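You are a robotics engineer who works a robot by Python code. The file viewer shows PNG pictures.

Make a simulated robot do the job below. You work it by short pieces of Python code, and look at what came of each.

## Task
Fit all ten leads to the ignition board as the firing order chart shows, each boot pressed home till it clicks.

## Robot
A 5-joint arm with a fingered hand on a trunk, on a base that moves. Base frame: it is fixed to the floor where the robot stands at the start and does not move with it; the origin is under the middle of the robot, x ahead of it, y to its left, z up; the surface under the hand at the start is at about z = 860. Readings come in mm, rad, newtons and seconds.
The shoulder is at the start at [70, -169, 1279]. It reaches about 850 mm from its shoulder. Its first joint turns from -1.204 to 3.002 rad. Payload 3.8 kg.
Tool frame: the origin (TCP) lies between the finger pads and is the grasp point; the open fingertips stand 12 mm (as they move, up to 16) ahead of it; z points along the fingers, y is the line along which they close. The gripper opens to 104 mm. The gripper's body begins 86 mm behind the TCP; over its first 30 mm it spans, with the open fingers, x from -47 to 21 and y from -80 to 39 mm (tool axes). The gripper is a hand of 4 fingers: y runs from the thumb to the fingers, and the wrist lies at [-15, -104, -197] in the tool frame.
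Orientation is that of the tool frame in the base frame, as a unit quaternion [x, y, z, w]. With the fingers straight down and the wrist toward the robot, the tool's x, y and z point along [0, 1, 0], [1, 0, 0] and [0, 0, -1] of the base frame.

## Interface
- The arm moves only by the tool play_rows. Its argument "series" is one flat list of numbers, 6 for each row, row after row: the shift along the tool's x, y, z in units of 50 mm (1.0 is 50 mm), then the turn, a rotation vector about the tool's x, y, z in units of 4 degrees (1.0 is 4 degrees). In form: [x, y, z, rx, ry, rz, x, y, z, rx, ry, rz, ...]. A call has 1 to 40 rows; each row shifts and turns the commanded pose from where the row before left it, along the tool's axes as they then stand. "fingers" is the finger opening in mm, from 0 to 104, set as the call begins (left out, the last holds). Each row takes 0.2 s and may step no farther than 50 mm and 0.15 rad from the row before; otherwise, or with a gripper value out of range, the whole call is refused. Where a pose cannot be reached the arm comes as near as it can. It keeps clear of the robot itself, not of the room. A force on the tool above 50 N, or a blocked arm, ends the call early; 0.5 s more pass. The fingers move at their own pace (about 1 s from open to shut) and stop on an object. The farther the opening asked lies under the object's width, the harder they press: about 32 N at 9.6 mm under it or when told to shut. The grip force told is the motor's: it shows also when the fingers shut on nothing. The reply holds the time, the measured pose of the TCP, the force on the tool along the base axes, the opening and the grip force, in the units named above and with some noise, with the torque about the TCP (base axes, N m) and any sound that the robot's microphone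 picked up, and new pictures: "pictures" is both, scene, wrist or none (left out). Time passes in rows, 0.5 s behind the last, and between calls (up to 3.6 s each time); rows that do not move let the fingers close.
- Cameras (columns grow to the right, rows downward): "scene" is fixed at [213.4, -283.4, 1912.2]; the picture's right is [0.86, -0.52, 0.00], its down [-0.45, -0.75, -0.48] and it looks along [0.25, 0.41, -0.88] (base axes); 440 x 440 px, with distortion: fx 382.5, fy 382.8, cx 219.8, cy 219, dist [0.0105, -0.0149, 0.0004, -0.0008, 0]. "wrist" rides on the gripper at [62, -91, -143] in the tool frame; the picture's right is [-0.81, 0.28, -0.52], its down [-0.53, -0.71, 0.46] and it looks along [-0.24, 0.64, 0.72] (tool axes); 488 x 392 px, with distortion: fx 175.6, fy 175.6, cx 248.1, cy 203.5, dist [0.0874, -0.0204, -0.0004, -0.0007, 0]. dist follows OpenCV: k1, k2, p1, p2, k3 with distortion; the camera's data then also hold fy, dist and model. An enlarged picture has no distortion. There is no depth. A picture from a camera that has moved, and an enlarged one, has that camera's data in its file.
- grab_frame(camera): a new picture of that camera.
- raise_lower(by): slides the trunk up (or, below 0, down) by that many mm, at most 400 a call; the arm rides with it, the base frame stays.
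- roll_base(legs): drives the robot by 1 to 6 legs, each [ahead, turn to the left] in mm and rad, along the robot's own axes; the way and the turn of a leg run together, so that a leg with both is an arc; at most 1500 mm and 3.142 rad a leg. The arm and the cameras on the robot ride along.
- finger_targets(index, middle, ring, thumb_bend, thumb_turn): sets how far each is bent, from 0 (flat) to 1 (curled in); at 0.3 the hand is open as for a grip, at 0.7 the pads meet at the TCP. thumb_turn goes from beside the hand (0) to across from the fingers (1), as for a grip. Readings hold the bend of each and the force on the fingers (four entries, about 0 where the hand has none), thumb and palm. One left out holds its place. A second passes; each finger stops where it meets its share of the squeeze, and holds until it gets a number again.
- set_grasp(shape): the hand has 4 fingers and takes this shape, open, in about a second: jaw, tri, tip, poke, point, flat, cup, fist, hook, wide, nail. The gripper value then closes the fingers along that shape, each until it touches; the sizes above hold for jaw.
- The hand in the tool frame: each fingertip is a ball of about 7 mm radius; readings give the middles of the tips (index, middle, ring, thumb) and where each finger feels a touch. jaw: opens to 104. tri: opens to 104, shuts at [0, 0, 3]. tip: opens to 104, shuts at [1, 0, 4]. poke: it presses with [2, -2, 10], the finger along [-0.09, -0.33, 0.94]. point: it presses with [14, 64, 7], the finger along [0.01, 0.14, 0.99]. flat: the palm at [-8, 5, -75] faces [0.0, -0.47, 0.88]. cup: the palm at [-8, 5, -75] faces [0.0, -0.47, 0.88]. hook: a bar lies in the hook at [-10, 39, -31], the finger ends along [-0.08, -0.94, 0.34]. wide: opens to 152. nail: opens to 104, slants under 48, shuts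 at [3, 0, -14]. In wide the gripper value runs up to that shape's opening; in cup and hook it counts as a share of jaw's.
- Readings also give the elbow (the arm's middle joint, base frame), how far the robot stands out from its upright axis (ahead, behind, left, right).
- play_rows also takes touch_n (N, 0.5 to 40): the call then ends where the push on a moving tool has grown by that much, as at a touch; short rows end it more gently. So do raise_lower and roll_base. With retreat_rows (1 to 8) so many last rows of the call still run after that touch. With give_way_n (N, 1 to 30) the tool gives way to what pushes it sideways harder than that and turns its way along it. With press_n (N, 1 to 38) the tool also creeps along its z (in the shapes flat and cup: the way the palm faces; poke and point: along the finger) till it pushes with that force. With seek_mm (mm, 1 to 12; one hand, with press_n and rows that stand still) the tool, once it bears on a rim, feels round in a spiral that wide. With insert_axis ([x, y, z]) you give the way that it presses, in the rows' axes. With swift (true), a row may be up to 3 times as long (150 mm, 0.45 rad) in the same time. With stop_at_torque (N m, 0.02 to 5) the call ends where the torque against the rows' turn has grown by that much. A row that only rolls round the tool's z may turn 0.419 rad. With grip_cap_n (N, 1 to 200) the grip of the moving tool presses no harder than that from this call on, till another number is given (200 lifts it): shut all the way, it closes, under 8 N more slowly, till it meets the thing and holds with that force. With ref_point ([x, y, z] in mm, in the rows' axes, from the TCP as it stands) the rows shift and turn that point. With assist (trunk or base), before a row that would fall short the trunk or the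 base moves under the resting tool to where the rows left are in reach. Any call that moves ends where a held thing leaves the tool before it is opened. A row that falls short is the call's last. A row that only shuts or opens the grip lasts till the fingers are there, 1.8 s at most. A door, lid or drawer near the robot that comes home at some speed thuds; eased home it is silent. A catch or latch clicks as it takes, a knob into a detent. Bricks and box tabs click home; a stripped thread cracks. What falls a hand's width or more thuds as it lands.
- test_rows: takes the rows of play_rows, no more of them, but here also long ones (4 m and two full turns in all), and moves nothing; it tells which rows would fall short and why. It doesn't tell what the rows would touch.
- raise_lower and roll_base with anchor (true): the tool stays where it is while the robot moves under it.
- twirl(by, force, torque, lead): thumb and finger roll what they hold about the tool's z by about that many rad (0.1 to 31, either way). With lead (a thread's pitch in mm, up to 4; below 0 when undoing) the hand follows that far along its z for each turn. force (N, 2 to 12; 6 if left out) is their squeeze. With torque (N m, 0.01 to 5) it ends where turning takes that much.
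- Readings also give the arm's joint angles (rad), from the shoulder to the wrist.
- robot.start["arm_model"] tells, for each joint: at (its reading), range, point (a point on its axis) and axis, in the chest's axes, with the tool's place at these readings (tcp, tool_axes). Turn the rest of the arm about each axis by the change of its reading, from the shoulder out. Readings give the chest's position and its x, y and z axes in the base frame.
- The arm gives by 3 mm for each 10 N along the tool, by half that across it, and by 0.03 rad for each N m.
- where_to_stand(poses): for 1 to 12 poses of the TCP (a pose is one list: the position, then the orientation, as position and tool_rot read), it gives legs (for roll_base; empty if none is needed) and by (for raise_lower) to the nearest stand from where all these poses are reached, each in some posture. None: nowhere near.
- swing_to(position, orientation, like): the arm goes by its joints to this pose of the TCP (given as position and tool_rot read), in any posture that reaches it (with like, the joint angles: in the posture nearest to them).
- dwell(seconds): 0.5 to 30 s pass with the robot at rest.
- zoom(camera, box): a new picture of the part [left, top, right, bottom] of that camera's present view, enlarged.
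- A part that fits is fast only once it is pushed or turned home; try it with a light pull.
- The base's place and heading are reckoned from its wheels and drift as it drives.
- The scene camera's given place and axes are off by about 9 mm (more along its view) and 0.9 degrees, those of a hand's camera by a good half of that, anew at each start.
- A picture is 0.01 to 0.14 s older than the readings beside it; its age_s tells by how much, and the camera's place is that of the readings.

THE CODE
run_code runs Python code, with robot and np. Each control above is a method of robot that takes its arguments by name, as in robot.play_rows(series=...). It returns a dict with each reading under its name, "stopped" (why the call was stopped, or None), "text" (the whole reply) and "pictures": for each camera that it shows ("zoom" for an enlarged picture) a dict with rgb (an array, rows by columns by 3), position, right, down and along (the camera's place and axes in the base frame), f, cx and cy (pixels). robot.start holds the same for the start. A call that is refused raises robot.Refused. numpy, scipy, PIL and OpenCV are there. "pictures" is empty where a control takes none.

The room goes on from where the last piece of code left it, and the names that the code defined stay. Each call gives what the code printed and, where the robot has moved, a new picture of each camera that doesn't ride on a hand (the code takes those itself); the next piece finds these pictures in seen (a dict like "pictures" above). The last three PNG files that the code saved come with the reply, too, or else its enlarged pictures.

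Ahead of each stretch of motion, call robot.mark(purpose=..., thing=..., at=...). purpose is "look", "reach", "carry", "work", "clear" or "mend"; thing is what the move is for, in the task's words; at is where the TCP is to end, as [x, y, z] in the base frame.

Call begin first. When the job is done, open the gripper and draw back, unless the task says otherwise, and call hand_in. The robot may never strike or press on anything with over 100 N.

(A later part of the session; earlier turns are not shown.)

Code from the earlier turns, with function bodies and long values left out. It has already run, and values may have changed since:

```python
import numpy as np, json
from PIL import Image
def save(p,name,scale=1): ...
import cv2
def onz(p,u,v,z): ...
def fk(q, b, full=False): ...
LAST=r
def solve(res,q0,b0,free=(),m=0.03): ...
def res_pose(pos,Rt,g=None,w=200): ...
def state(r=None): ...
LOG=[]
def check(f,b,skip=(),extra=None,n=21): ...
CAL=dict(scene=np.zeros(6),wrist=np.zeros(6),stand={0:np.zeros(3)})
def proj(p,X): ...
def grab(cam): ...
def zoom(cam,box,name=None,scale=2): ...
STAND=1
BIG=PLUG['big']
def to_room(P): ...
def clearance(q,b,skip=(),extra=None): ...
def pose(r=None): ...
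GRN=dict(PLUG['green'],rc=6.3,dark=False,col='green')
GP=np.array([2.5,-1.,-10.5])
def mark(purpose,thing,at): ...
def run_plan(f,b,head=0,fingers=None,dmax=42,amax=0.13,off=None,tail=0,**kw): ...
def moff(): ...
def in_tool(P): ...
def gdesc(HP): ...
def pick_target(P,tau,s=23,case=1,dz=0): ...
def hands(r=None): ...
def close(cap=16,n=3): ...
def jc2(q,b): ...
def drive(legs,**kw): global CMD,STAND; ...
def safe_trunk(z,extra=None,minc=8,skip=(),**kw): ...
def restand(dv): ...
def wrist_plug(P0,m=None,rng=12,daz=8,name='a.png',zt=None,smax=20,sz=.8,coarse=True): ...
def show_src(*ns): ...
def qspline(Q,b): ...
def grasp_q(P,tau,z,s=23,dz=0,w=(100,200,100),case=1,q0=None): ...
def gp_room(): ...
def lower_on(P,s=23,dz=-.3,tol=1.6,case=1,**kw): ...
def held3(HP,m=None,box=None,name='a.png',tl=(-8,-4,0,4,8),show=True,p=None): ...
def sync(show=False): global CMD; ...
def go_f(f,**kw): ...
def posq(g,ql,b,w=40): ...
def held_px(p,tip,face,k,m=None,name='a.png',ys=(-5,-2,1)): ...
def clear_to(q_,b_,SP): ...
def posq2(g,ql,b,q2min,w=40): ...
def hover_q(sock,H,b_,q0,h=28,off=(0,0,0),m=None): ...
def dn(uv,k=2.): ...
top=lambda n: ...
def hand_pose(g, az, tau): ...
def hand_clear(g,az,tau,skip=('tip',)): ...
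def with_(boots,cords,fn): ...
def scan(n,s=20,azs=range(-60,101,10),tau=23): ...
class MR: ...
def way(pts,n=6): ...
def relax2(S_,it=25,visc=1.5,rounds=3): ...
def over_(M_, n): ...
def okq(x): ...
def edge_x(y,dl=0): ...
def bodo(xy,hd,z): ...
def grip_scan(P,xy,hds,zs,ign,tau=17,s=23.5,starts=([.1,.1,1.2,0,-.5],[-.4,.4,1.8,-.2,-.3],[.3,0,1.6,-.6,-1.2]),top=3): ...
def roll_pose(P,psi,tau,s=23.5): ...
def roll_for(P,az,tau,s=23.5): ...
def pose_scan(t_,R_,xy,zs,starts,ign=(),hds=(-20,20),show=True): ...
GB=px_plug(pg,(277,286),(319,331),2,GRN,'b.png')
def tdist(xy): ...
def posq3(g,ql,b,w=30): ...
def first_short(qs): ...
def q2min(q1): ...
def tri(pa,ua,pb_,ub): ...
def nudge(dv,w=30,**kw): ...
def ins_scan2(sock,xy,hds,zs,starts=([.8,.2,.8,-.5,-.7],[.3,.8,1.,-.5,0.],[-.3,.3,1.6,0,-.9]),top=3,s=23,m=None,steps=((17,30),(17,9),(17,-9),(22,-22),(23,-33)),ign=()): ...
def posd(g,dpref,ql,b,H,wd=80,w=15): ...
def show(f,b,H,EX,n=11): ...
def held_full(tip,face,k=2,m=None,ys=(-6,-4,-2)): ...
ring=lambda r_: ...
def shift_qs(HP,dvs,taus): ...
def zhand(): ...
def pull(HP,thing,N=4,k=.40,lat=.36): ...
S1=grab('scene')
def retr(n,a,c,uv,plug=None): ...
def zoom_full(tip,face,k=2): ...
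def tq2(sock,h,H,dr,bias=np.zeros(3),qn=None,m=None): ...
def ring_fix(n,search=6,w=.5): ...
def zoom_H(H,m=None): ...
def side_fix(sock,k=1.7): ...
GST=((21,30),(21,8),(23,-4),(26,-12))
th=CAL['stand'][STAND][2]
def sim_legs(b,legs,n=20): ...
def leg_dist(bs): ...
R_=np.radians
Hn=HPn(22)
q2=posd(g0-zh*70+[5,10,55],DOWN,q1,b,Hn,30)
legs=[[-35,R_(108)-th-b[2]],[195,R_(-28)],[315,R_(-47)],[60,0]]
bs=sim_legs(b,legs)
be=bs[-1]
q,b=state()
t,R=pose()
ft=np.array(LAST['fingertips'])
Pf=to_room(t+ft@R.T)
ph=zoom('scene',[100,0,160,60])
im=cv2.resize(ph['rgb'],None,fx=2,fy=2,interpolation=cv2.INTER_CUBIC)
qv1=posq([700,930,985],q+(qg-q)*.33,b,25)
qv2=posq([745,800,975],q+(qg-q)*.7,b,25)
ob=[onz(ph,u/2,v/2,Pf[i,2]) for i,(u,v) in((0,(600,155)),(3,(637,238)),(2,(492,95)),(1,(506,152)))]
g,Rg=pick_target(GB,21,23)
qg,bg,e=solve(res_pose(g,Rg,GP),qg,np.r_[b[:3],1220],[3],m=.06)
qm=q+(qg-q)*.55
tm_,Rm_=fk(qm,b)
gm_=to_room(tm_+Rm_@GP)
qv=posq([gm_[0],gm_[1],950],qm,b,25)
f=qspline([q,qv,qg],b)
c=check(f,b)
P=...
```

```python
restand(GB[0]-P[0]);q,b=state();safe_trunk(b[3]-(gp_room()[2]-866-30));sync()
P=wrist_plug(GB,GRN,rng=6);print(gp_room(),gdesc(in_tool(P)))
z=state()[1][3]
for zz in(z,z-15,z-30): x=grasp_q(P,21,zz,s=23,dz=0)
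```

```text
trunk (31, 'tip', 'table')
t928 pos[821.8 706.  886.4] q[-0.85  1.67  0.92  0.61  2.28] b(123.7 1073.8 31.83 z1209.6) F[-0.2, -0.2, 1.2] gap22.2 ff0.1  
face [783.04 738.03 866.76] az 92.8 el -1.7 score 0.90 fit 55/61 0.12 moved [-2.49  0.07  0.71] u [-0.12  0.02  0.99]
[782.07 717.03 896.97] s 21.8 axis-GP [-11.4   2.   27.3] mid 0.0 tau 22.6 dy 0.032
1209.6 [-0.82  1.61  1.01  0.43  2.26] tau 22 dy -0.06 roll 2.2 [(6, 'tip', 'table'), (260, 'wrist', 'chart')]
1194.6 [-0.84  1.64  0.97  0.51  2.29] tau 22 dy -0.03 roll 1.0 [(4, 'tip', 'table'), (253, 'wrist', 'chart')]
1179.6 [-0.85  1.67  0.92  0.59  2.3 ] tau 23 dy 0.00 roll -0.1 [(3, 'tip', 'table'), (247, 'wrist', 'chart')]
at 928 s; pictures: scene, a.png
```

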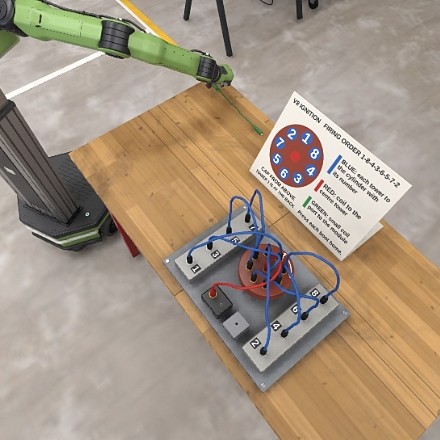

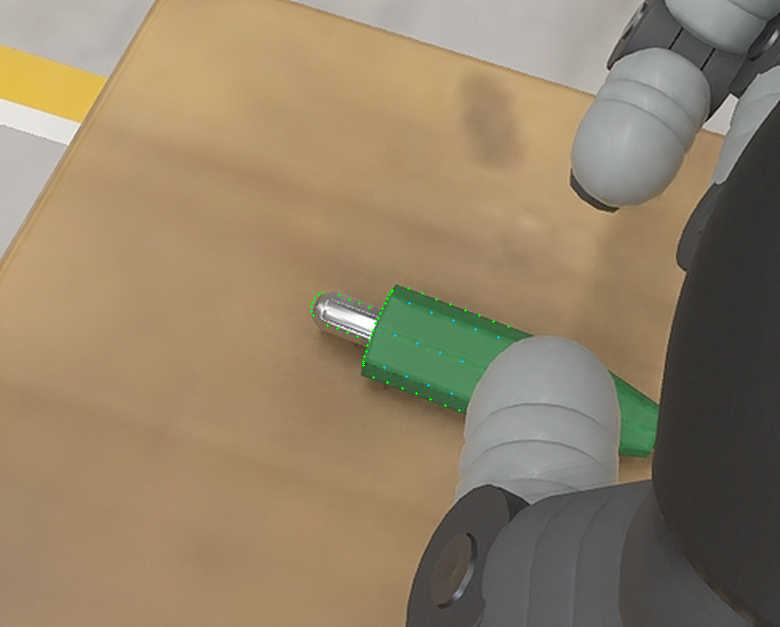

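```python
show_src('lower_on','close','held3','wrist_plug','in_tool','nudge','face_open','mark')
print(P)
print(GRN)
```

```text
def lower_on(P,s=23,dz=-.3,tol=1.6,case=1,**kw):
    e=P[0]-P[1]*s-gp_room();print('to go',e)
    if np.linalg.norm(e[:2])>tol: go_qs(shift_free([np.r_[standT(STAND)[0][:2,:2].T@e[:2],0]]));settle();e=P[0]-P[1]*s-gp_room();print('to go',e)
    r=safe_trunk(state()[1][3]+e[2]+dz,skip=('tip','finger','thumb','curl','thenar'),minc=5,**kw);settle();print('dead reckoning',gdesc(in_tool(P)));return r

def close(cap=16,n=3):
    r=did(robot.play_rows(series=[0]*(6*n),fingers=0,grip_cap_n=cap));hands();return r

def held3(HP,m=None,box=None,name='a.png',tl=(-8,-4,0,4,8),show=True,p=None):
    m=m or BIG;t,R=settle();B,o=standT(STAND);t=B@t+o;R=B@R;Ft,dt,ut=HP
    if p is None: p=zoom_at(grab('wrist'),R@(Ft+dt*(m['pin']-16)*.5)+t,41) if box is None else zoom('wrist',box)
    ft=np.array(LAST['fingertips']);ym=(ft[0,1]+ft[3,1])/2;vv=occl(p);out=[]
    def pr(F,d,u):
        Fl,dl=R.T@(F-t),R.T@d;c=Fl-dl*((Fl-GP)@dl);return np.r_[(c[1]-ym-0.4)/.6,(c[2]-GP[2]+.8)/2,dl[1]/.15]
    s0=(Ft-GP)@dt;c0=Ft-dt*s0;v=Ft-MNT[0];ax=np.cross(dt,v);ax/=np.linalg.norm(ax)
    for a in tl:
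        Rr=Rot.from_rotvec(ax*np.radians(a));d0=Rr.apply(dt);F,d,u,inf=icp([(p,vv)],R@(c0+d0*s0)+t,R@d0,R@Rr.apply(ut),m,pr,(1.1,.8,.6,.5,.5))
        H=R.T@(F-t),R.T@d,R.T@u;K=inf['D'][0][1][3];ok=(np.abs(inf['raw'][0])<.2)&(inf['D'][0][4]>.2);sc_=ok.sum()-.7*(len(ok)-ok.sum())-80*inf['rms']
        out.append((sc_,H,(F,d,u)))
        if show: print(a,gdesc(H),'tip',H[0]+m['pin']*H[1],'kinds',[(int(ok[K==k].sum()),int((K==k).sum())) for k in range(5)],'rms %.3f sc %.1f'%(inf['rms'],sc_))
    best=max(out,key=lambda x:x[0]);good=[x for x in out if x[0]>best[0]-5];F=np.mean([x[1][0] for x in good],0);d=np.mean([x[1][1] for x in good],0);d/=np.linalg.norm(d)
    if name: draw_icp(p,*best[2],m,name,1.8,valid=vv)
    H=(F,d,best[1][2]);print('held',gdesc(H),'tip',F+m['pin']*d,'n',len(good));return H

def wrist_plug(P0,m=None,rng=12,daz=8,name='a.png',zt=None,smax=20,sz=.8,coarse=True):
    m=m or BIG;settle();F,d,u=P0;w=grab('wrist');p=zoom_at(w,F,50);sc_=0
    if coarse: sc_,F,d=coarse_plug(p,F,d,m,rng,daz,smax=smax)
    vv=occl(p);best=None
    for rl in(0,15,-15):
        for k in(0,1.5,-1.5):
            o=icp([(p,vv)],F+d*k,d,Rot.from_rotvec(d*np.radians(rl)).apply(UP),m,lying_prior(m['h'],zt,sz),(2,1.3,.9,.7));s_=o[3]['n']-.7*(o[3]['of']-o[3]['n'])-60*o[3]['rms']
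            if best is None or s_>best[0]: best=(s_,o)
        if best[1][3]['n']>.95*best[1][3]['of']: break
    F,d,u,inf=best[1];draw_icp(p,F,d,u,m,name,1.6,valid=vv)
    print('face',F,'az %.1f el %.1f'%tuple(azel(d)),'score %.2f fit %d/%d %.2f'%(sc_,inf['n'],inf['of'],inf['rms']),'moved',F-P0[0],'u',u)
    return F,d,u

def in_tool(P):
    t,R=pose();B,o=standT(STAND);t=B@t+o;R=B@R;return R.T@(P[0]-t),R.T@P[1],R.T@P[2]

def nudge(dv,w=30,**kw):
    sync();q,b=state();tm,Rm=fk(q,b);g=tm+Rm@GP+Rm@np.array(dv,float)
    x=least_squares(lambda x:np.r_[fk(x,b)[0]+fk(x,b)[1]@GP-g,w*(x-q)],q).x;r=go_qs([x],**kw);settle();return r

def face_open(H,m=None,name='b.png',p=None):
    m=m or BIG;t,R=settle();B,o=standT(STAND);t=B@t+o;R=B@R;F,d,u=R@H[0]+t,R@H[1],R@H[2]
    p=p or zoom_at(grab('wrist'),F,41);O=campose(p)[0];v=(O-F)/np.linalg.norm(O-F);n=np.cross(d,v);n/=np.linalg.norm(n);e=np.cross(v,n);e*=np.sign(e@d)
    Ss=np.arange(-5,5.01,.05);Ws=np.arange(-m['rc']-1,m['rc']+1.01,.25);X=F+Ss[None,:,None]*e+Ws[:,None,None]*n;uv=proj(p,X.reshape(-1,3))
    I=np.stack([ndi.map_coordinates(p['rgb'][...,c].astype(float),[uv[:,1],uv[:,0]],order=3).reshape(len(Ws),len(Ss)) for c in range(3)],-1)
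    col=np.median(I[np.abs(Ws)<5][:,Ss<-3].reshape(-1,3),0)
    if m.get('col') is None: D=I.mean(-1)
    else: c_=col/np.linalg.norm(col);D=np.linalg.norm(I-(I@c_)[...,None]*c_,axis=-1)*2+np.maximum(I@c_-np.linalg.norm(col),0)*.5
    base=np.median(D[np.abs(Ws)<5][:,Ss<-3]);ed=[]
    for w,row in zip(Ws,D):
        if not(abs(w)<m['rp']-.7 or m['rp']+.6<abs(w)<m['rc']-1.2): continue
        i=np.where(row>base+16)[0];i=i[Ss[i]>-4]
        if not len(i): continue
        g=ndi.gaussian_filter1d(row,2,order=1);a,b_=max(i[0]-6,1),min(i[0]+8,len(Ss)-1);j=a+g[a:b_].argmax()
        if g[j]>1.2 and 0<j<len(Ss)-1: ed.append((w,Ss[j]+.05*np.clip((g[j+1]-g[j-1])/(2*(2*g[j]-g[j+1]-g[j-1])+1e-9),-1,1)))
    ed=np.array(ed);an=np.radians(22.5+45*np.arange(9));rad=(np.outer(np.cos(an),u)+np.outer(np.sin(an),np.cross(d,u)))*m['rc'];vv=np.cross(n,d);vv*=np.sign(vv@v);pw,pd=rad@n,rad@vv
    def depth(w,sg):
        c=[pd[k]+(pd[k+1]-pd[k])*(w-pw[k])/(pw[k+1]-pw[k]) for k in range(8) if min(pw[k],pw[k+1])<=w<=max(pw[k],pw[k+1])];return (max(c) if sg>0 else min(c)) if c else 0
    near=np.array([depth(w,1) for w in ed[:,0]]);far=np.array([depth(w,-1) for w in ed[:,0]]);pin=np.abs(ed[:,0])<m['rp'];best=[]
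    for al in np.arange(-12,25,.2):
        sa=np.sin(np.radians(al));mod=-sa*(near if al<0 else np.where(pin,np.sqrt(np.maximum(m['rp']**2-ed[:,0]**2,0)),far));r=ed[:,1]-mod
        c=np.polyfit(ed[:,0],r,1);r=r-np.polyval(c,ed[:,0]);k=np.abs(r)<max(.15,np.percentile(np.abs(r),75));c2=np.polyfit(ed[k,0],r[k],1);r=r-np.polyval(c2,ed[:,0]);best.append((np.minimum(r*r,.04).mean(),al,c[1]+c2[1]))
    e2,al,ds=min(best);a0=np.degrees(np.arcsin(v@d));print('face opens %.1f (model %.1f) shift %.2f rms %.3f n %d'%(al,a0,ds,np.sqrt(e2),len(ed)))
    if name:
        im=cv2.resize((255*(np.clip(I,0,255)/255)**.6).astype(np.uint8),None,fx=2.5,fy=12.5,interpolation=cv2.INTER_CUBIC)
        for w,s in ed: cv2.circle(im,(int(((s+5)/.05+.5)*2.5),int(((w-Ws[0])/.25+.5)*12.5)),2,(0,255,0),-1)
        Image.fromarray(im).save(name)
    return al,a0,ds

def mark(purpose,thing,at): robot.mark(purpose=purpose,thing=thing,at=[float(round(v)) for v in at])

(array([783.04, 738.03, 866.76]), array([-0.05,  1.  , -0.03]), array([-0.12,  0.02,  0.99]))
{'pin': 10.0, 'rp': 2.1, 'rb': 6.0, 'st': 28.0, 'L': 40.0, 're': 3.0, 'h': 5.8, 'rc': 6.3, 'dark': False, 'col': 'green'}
at 928 s; pictures: none, as the robot has not moved
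```

```python
show_src('safe_trunk','go_qs','sync','settle','state','grab','zoom','zoom_at','save','gdesc','did','hands')
w=grab('wrist');save(w,'w.png') if 'save' in globals() else None
P=wrist_plug(P,GRN,coarse=False)
print(gdesc(in_tool(P)), gp_room())
s=grab('scene');save(s,'s.png')
```

```text
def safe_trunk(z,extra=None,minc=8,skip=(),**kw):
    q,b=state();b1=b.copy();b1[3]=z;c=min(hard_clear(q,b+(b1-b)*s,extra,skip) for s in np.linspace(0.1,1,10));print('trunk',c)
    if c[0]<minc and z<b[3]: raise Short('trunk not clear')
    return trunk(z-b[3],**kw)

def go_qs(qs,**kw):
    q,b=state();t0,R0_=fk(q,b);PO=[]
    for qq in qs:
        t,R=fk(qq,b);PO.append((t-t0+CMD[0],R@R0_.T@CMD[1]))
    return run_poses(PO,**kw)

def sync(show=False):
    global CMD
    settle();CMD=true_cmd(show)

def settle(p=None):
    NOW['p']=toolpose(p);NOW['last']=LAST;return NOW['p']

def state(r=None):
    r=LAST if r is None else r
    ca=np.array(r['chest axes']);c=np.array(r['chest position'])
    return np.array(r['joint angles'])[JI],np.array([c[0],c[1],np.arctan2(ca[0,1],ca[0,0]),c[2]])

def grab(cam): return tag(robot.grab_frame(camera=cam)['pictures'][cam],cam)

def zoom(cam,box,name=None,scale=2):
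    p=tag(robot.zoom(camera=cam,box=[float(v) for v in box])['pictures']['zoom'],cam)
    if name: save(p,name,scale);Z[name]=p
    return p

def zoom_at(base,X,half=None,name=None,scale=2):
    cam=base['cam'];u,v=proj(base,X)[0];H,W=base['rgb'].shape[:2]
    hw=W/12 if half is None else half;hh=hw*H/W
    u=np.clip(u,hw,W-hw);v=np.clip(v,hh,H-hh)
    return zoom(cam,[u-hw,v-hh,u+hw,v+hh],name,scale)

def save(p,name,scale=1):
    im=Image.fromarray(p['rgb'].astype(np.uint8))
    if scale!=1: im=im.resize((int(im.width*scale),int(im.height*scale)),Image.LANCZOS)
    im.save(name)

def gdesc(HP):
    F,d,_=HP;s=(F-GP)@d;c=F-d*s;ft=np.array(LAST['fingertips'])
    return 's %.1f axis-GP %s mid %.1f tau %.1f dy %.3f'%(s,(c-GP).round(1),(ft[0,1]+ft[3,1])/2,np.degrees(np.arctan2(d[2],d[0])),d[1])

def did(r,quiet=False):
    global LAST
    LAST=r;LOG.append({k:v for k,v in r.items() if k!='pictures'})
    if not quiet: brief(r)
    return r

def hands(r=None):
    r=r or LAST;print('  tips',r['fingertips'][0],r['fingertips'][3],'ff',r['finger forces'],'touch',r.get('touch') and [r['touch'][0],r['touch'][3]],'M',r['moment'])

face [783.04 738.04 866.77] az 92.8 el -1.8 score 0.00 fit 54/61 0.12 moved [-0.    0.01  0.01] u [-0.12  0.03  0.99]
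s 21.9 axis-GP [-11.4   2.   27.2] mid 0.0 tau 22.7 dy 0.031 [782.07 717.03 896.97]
at 928 s; pictures: w.png, a.png, s.png
```

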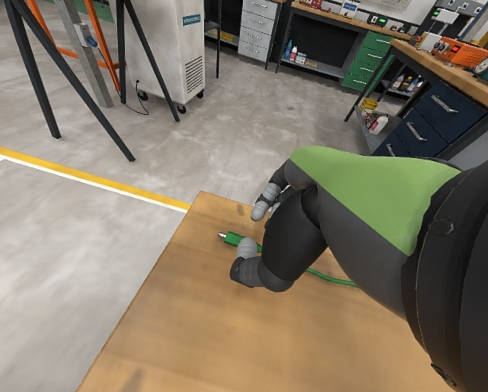

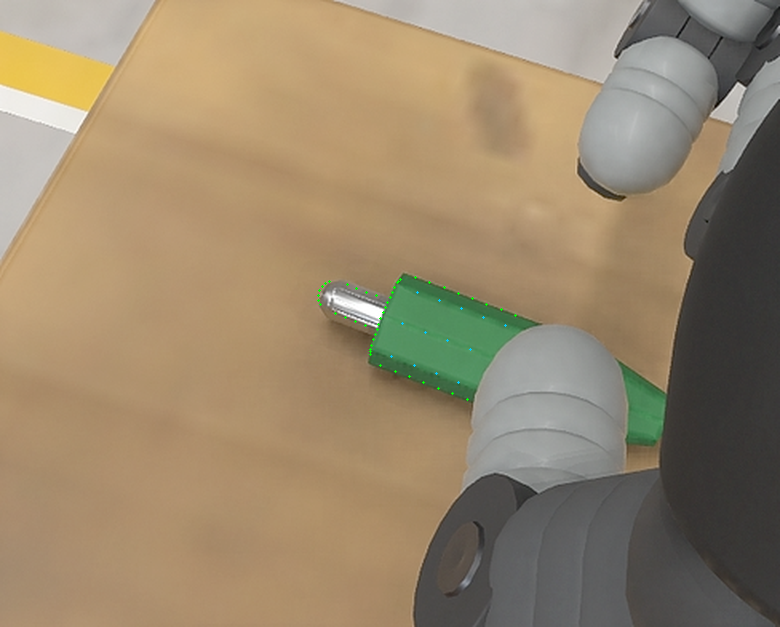

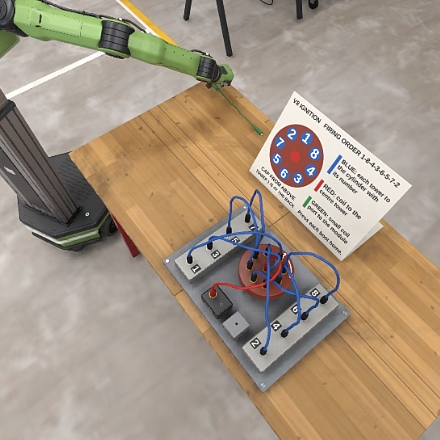

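```python
mark('reach','green lead boot',P[0]-P[1]*23)
sync()
r=lower_on(P,s=23,dz=-2,touch_n=4)
hands()
P2=wrist_plug(P,GRN,coarse=False)
print(gdesc(in_tool(P2)), gp_room())
```

```text
to go [  2.1   -1.95 -29.49]
t928 pos[822.7 703.5 884.4] q[-0.85  1.66  0.92  0.59  2.3 ] b(124.1 1073.5 31.83 z1209.6) F[0.3, -0.3, -0.9] gap22.2 ff0.0  
   rows 1 err [-0.1 -0.5 -0.6] [ 0.  -0.1  0.1]
to go [ -1.4    0.45 -29.53]
trunk (28, 'palm', 'table')
t931 pos[823.  703.7 853.8] q[-0.85  1.66  0.93  0.58  2.3 ] b(124.9 1074.6 31.83 z1178.8) F[-0.2, -0.1, 0.3] gap22.2 ff0.1  
dead reckoning s 22.3 axis-GP [ 0.7 -1.3 -1.6] mid 0.0 tau 22.6 dy 0.004
  tips [3.5, 18.7, -13.2] [2.3, -18.6, -14.7] ff [0.1, 0.0, 0.0, 0.0, 0.6, 0.0] touch [None, [-1.9, -21.4, -7.3]] M [-0.02, -0.01, -0.02]
face [784.41 738.64 867.52] az 91.9 el -2.4 score 0.00 fit 73/76 0.13 moved [1.37 0.6  0.75] u [-0.11  0.04  0.99]
s 22.8 axis-GP [ 1.1 -0.3 -2.5] mid 0.0 tau 23.3 dy 0.020 [785.45 715.81 865.73]
at 931 s; pictures: scene, a.png
```

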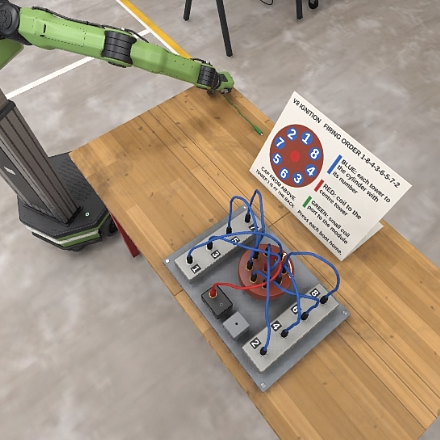

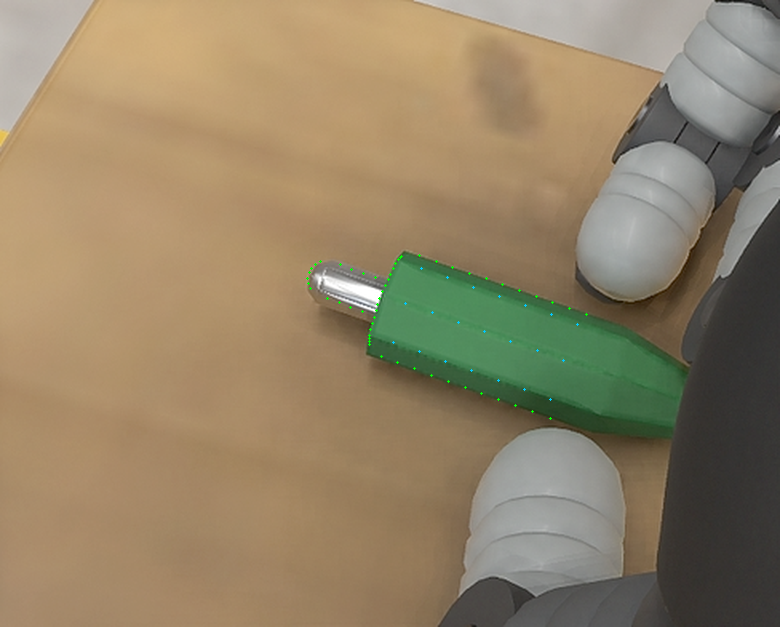

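```python
P=P2
sync()
close(14,5)
HP=held3(in_tool(P),m=GRN)
```

```text
t932 pos[822.8 703.4 853.8] q[-0.85  1.66  0.93  0.58  2.3 ] b(124.8 1074.7 31.83 z1178.8) F[-2.0, -0.1, 0.9] gap7.1 ff6.1  ['mean force: [0.06, -0.04, 1.08]']
  tips [3.1, 9.2, -14.3] [1.7, -12.9, -15.5] ff [5.2, 0.0, 0.0, 0.1, 5.3, 0.1] touch [[3.6, 5.0, -13.2], [2.2, -8.1, -13.4]] M [-0.02, -0.01, -0.02]
-8 s 23.4 axis-GP [ 1.8 -1.1 -6.1] mid -1.9 tau 16.9 dy -0.046 tip [36.2  -3.62 -6.95] kinds [(4, 8), (8, 26), (0, 10), (0, 7), (13, 17)] rms 0.123 sc -18.1
-4 s 23.4 axis-GP [ 1.8 -1.  -6. ] mid -1.9 tau 16.9 dy -0.043 tip [36.16 -3.39 -6.77] kinds [(4, 8), (9, 26), (0, 10), (0, 7), (13, 17)] rms 0.113 sc -15.6
0 s 23.4 axis-GP [ 1.8 -0.9 -6. ] mid -1.9 tau 16.8 dy -0.045 tip [36.19 -3.45 -6.84] kinds [(4, 8), (9, 26), (0, 10), (0, 7), (13, 17)] rms 0.114 sc -17.4
4 s 23.4 axis-GP [ 1.8 -1.1 -6. ] mid -1.9 tau 16.9 dy -0.047 tip [36.16 -3.66 -6.82] kinds [(4, 8), (10, 26), (0, 10), (0, 7), (12, 17)] rms 0.112 sc -19.0
8 s 22.1 axis-GP [ 2.1 -0.7 -3.8] mid -1.9 tau 28.0 dy 0.108 tip [32.76  1.76  0.66] kinds [(2, 8), (8, 26), (0, 10), (2, 7), (12, 17)] rms 0.125 sc -14.9
held s 22.9 axis-GP [ 1.9 -1.  -5.6] mid -1.9 tau 19.1 dy -0.015 tip [35.54 -2.47 -5.33] n 5
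at 932 s; pictures: scene, a.png
```

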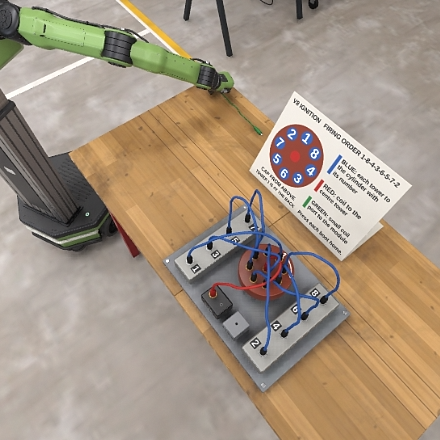

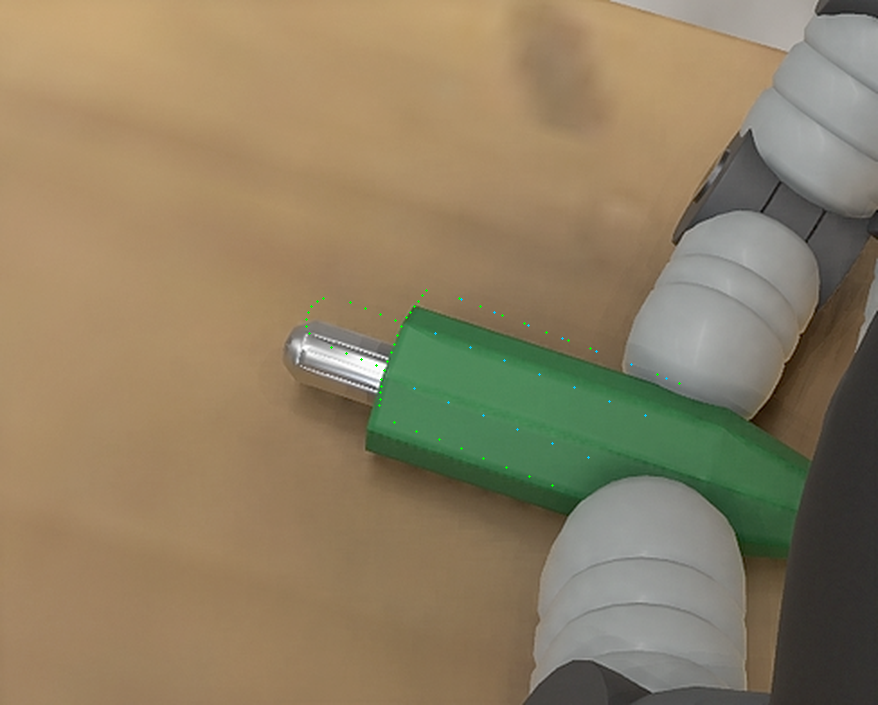

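```python
show_src('held_px','zoom_H')
p_=zoom_H(HP)
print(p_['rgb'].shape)
save(p_,'b.png',1.8)
```

```text
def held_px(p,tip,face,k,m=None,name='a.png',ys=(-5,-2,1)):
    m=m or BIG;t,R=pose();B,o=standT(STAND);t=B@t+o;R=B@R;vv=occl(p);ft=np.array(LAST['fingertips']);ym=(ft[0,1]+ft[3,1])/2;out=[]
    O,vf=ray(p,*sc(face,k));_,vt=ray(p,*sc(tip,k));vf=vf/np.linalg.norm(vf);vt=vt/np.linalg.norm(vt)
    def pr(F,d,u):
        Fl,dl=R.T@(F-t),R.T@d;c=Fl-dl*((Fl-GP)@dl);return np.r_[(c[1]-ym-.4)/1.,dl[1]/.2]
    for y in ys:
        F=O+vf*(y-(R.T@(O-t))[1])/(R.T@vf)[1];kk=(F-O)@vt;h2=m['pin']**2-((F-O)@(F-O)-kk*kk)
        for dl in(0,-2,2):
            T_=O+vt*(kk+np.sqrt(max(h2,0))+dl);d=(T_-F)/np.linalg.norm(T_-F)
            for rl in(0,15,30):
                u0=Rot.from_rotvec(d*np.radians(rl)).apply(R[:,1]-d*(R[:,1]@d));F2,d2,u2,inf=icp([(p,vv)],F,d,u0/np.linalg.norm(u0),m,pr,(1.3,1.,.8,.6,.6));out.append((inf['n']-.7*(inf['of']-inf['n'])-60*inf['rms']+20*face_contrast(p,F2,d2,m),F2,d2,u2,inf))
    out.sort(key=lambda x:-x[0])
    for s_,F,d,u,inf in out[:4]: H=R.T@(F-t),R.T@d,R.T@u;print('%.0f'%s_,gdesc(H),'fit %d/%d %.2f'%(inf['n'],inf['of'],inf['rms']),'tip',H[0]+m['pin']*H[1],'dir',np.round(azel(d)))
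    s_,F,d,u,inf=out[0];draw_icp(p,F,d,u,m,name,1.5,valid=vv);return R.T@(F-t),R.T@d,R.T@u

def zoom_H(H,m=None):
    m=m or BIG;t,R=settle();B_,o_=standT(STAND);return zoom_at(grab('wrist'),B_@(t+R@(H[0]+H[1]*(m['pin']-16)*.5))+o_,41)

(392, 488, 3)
at 932 s; pictures: b.png
```

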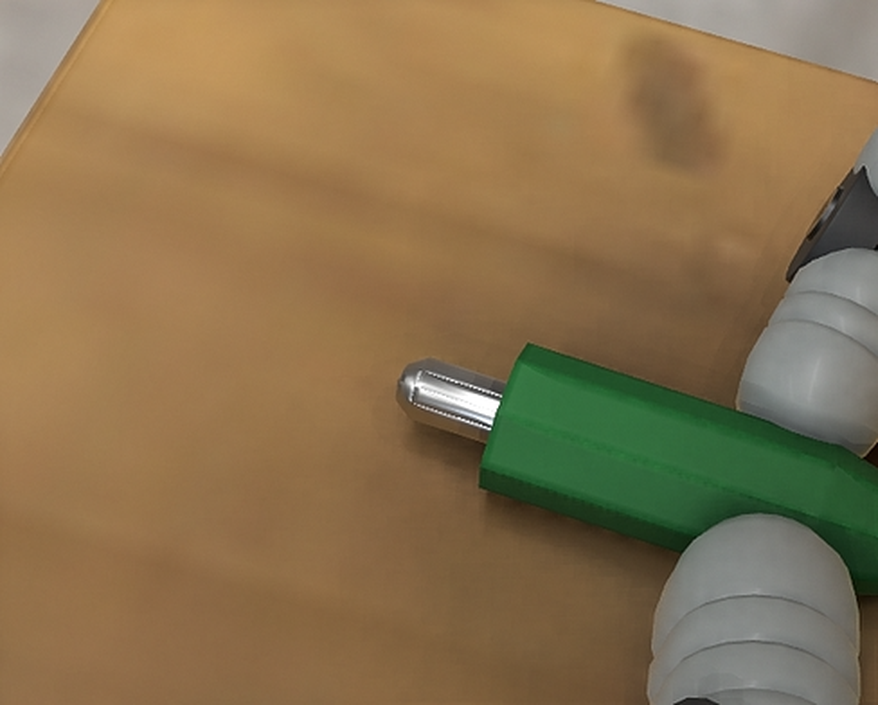

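```python
HP=held_px(p_,(396,384),(503,416),1.8,GRN)
HP=held3(HP,m=GRN,name='b.png')
hands()
```

```text
75 s 22.1 axis-GP [ 2.1 -2.7 -4.4] mid -1.9 tau 24.9 dy 0.018 fit 66/70 0.13 tip [33.73 -3.06 -1.35] dir [92. -4.]
75 s 22.0 axis-GP [ 2.3 -2.9 -4.8] mid -1.9 tau 25.0 dy 0.018 fit 66/71 0.12 tip [33.79 -3.36 -1.75] dir [92. -4.]
75 s 22.0 axis-GP [ 2.3 -2.9 -4.8] mid -1.9 tau 25.0 dy 0.017 fit 66/71 0.12 tip [33.81 -3.4  -1.79] dir [92. -4.]
75 s 22.0 axis-GP [ 2.3 -2.9 -4.8] mid -1.9 tau 25.0 dy 0.017 fit 66/71 0.12 tip [33.81 -3.4  -1.79] dir [92. -4.]
-8 s 22.3 axis-GP [ 1.9 -2.3 -4.1] mid -1.9 tau 24.5 dy 0.006 tip [33.79 -3.15 -1.22] kinds [(3, 8), (19, 26), (0, 10), (7, 7), (17, 18)] rms 0.111 sc 34.8
-4 s 22.3 axis-GP [ 1.9 -2.3 -4.1] mid -1.9 tau 24.4 dy 0.006 tip [33.79 -3.15 -1.23] kinds [(3, 8), (19, 26), (0, 10), (7, 7), (17, 18)] rms 0.111 sc 34.8
0 s 22.3 axis-GP [ 1.9 -2.3 -4.1] mid -1.9 tau 24.5 dy 0.006 tip [33.79 -3.15 -1.22] kinds [(3, 8), (19, 26), (0, 10), (7, 7), (17, 18)] rms 0.111 sc 34.8
4 s 22.3 axis-GP [ 1.9 -2.3 -4.1] mid -1.9 tau 24.5 dy 0.006 tip [33.79 -3.15 -1.22] kinds [(3, 8), (19, 26), (0, 10), (7, 7), (17, 18)] rms 0.111 sc 34.8
8 s 22.3 axis-GP [ 1.9 -2.3 -4. ] mid -1.9 tau 24.5 dy 0.007 tip [33.78 -3.1  -1.16] kinds [(3, 8), (19, 26), (0, 10), (7, 7), (17, 18)] rms 0.113 sc 33.0
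held s 22.3 axis-GP [ 1.9 -2.3 -4.1] mid -1.9 tau 24.5 dy 0.006 tip [33.79 -3.14 -1.21] n 5
  tips [3.1, 9.2, -14.3] [1.7, -12.9, -15.5] ff [5.2, 0.0, 0.0, 0.1, 5.3, 0.1] touch [[3.6, 5.0, -13.2], [2.2, -8.1, -13.4]] M [-0.02, -0.01, -0.02]
at 932 s; pictures: a.png, b.png
```

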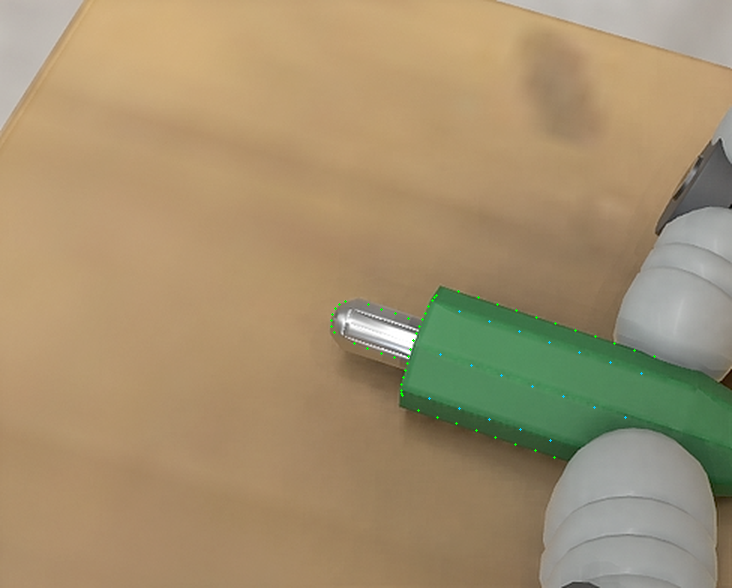

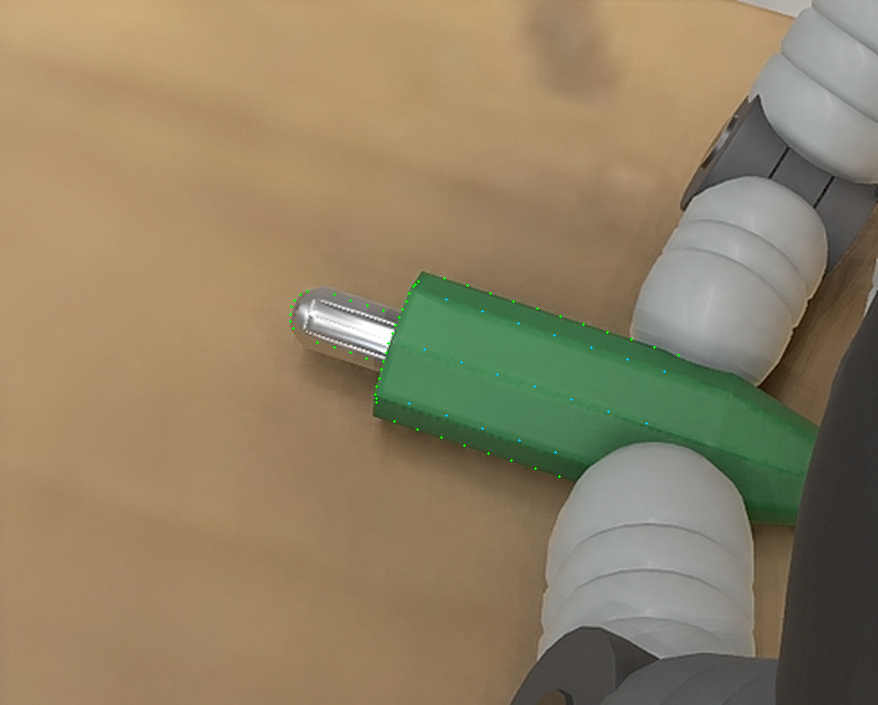

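```python
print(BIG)
show_src('drive','sim_legs','leg_dist','tdist','safe_turn','trunk','hard_clear','bodo','to_odo','to_room','standT','ins_scan2','hover_q','go_f','qspline','show','check','sweep','run_plan','run_poses')
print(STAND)
print([ (round(l['time']),np.round(state(l)[0],2).tolist(),np.round(state(l)[1],2).tolist()) for l in LOG[-16:] if 'joint angles' in l and 'time' in l])
```

```text
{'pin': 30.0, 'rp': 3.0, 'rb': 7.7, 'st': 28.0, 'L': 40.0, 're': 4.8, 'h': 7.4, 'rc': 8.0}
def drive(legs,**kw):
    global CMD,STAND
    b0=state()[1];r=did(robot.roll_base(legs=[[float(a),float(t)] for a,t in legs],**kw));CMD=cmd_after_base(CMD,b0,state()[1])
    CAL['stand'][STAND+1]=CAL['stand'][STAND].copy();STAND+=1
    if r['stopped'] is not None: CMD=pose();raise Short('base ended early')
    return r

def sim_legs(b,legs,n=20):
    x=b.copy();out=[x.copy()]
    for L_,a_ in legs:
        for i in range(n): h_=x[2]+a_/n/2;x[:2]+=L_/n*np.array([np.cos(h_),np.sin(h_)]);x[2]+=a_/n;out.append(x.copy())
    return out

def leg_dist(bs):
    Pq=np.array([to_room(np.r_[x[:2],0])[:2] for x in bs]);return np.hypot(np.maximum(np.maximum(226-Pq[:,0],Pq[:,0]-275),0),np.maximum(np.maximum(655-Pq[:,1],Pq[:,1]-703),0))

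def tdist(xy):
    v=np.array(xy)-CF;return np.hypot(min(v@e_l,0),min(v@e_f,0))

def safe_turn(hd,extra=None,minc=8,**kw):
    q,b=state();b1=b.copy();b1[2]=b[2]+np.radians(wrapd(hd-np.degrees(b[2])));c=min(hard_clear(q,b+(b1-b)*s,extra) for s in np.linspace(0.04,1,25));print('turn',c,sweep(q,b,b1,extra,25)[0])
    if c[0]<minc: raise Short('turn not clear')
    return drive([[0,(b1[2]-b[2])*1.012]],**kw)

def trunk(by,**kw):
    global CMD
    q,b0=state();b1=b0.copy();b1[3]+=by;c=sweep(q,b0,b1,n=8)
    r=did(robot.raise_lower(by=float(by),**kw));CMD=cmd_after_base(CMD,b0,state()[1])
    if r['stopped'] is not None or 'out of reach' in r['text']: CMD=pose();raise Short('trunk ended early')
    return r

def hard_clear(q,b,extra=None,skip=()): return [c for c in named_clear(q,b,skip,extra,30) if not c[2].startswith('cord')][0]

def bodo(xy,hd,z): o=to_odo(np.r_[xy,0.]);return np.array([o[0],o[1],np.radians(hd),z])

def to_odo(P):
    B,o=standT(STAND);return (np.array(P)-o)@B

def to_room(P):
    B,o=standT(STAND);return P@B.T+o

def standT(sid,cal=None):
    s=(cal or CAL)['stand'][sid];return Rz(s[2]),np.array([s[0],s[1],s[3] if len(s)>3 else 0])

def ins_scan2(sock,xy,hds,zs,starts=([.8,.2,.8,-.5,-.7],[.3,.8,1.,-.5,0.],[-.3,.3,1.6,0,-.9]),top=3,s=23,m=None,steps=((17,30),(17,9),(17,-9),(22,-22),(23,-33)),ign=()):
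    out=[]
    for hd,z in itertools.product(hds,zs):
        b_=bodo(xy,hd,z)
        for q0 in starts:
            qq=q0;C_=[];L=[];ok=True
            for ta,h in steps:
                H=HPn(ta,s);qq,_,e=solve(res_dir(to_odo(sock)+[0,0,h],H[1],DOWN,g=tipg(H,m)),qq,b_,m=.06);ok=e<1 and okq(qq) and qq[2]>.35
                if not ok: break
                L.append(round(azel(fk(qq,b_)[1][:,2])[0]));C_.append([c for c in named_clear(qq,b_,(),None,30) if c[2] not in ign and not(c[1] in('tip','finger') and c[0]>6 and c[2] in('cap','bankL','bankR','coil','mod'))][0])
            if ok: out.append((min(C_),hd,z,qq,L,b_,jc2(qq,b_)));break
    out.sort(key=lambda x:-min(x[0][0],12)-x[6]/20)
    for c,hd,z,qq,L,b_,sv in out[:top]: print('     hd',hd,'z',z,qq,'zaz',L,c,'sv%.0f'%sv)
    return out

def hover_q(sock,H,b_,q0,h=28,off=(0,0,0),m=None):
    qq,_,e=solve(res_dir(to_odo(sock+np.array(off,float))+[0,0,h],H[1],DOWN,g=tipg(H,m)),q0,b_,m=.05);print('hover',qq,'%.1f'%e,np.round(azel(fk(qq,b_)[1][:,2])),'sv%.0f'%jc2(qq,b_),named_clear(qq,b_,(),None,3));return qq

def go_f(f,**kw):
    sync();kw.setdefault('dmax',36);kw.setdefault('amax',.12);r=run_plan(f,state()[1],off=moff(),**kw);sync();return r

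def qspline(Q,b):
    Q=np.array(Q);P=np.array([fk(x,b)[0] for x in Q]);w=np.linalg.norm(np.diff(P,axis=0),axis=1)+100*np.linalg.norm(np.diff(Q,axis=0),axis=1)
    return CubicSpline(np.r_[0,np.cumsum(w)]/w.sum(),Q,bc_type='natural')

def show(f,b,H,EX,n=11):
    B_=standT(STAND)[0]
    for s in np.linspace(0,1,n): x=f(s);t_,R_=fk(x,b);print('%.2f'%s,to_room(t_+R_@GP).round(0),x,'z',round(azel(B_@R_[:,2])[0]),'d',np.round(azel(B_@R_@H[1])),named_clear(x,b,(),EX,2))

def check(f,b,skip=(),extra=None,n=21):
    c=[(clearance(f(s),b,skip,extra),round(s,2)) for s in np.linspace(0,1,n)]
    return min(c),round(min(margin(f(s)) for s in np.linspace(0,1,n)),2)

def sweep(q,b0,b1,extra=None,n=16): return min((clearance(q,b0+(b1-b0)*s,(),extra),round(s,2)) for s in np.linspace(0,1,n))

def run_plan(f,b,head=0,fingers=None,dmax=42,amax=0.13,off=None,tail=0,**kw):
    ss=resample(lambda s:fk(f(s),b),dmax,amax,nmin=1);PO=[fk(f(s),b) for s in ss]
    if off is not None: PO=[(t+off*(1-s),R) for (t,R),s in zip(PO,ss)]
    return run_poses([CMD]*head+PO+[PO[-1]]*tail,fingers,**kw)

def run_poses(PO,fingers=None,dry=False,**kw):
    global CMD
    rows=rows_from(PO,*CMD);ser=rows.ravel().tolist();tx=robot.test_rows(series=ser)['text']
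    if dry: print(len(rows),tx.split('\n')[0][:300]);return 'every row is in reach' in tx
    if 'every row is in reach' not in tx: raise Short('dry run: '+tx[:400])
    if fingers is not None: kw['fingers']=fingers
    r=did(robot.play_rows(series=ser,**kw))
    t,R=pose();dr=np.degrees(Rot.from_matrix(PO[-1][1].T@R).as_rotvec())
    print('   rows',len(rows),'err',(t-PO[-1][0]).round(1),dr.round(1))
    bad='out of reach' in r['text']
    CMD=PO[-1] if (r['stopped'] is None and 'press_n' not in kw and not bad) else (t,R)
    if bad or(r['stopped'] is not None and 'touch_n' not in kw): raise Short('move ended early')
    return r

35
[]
at 932 s; pictures: none, as the robot has not moved
```

```python
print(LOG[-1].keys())
tk=[k for k in LOG[-1] if 'time' in k or k=='t'];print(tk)
for l in LOG[-16:]:
    if 'joint angles' in l: print(np.round(state(l)[0],2).tolist(),np.round(state(l)[1],2).tolist(),l['text'][:30].replace('\n',' '))
zs=[state(l)[1][3] for l in LOG if 'joint angles' in l];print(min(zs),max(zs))
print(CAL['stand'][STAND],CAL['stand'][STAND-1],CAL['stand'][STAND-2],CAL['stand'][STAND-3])
show_src('named_clear','clearance','posq','posd','HPn','tipg','res_dir','solve','okq','q2min','jc2','rodsim','plug_spheres')
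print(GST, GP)
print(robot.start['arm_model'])
```

```text
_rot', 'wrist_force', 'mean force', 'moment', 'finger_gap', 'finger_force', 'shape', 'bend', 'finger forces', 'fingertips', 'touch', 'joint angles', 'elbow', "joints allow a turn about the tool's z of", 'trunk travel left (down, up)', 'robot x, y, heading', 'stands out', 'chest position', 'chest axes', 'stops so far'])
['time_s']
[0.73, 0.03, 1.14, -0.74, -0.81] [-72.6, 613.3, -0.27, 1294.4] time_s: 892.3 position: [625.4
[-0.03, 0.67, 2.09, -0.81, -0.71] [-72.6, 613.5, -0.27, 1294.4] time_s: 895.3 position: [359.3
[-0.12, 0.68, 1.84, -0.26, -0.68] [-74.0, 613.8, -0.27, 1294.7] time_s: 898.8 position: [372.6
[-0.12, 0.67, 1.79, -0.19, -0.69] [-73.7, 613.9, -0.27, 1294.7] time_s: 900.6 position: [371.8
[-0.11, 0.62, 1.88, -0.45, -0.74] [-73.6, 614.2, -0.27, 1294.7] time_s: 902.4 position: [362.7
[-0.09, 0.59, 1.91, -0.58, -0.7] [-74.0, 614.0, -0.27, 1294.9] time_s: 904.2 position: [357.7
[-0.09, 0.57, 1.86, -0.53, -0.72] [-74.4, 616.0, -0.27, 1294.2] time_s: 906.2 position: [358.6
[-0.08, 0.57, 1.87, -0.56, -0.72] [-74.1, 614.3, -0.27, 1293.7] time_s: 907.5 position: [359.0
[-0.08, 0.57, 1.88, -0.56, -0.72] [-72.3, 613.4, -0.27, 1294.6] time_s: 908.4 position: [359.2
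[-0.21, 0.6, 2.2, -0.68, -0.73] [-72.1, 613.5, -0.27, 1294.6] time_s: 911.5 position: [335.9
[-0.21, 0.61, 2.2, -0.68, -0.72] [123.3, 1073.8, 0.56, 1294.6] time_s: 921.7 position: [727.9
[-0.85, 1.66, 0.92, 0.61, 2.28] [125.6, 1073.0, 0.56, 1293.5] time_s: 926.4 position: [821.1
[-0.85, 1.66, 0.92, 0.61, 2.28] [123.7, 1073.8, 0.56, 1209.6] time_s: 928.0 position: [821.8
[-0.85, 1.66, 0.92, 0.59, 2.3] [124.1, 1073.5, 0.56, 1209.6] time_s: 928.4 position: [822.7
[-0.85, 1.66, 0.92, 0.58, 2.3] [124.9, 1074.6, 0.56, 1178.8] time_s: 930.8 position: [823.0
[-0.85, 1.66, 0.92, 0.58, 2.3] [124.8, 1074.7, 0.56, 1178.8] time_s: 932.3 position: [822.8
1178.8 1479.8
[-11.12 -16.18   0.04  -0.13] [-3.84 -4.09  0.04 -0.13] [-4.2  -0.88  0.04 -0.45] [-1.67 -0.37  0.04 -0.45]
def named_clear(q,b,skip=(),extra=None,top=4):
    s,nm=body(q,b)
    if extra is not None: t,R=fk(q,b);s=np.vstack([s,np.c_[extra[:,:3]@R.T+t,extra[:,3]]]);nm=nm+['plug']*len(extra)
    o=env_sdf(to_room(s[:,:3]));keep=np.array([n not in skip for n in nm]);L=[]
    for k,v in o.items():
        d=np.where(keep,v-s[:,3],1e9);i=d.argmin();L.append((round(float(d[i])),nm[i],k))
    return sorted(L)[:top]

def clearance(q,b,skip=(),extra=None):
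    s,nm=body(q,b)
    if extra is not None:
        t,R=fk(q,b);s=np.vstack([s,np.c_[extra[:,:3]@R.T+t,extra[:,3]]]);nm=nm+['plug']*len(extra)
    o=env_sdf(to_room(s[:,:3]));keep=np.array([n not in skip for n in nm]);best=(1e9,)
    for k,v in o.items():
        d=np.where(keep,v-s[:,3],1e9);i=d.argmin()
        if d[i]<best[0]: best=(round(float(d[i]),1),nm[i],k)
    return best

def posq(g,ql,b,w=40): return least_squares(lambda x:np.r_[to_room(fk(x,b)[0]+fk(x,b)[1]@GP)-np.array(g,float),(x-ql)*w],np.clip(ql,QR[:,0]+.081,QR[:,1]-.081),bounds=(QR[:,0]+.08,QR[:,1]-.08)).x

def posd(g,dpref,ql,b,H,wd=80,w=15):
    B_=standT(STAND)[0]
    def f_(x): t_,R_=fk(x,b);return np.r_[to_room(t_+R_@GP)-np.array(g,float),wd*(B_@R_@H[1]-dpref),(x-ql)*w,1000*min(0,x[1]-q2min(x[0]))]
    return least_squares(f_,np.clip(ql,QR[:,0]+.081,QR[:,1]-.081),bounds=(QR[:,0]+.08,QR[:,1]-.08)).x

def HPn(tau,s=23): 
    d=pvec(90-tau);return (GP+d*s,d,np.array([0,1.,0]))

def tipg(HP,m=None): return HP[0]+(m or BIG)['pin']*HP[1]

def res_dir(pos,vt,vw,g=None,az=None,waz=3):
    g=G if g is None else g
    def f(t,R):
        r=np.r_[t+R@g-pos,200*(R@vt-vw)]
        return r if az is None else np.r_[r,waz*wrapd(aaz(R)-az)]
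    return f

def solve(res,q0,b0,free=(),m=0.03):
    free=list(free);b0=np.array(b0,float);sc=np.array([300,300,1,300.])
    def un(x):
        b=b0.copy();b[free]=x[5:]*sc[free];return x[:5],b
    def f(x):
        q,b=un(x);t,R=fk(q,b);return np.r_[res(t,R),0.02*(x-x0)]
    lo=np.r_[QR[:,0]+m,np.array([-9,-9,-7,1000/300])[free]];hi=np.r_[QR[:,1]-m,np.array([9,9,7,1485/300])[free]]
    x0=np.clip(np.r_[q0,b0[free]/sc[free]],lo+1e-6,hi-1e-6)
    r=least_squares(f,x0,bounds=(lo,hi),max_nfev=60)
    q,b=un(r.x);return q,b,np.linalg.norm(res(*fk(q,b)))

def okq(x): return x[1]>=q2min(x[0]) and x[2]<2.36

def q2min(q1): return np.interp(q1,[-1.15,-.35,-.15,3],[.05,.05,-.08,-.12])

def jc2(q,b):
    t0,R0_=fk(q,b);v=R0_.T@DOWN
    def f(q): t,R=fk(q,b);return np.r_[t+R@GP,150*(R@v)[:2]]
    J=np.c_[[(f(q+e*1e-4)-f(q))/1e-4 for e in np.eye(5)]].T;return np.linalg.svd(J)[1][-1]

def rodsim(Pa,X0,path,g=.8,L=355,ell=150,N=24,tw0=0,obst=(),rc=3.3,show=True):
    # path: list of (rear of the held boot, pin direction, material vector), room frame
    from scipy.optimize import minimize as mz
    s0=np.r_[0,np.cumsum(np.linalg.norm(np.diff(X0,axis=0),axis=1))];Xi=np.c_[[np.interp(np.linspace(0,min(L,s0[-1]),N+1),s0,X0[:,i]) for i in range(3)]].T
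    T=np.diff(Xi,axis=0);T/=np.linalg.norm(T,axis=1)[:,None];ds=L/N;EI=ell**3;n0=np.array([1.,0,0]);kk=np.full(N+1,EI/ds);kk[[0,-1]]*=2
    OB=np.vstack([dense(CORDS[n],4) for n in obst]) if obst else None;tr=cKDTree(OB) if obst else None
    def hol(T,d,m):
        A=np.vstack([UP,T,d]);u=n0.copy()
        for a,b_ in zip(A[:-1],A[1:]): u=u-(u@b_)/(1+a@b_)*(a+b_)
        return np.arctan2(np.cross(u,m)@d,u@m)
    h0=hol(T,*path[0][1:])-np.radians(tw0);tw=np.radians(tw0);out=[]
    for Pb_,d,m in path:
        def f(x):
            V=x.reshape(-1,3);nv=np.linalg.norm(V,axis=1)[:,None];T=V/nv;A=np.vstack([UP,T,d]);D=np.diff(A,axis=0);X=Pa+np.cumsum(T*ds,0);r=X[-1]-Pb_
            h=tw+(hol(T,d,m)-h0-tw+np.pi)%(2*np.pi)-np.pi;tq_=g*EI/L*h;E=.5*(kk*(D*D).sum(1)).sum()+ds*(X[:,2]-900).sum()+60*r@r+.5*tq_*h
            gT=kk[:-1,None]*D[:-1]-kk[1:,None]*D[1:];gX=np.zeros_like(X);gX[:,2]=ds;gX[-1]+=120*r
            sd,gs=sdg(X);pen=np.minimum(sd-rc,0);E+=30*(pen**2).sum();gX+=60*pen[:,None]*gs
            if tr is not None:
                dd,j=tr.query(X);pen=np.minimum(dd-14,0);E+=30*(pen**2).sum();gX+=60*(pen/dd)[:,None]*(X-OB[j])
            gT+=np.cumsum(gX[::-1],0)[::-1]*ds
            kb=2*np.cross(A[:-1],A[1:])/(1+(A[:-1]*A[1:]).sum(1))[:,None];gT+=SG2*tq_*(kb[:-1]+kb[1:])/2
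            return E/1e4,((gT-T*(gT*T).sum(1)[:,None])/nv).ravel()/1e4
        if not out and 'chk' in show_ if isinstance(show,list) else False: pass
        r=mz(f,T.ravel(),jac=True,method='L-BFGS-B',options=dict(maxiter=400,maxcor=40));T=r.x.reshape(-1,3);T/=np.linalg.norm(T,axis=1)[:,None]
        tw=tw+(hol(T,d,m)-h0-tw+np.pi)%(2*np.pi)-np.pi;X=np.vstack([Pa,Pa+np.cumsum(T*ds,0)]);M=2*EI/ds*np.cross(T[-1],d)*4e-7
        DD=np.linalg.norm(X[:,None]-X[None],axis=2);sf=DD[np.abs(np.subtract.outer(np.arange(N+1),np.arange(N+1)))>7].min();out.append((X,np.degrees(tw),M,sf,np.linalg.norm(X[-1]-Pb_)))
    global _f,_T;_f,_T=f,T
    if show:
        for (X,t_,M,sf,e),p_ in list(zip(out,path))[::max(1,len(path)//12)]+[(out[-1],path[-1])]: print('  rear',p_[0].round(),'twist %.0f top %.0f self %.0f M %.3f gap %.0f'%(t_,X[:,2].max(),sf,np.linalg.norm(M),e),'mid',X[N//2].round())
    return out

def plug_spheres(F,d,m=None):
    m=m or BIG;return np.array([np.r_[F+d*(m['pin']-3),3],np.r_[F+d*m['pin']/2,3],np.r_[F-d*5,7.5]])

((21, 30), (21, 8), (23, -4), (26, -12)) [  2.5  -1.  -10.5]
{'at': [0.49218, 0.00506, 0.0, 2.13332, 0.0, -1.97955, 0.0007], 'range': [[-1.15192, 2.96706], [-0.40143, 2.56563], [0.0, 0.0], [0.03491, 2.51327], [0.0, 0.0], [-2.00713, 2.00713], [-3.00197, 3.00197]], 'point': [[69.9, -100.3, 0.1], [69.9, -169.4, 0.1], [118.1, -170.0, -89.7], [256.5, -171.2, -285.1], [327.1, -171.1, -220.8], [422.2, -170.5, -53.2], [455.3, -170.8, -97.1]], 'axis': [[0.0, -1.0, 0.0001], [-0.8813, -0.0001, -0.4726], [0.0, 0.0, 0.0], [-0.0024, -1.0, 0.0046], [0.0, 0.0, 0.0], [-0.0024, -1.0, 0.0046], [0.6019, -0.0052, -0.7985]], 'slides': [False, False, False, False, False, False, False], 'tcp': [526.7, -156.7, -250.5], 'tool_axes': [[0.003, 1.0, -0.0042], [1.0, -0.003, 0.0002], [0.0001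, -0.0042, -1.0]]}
at 932 s; pictures: none, as the robot has not moved
```

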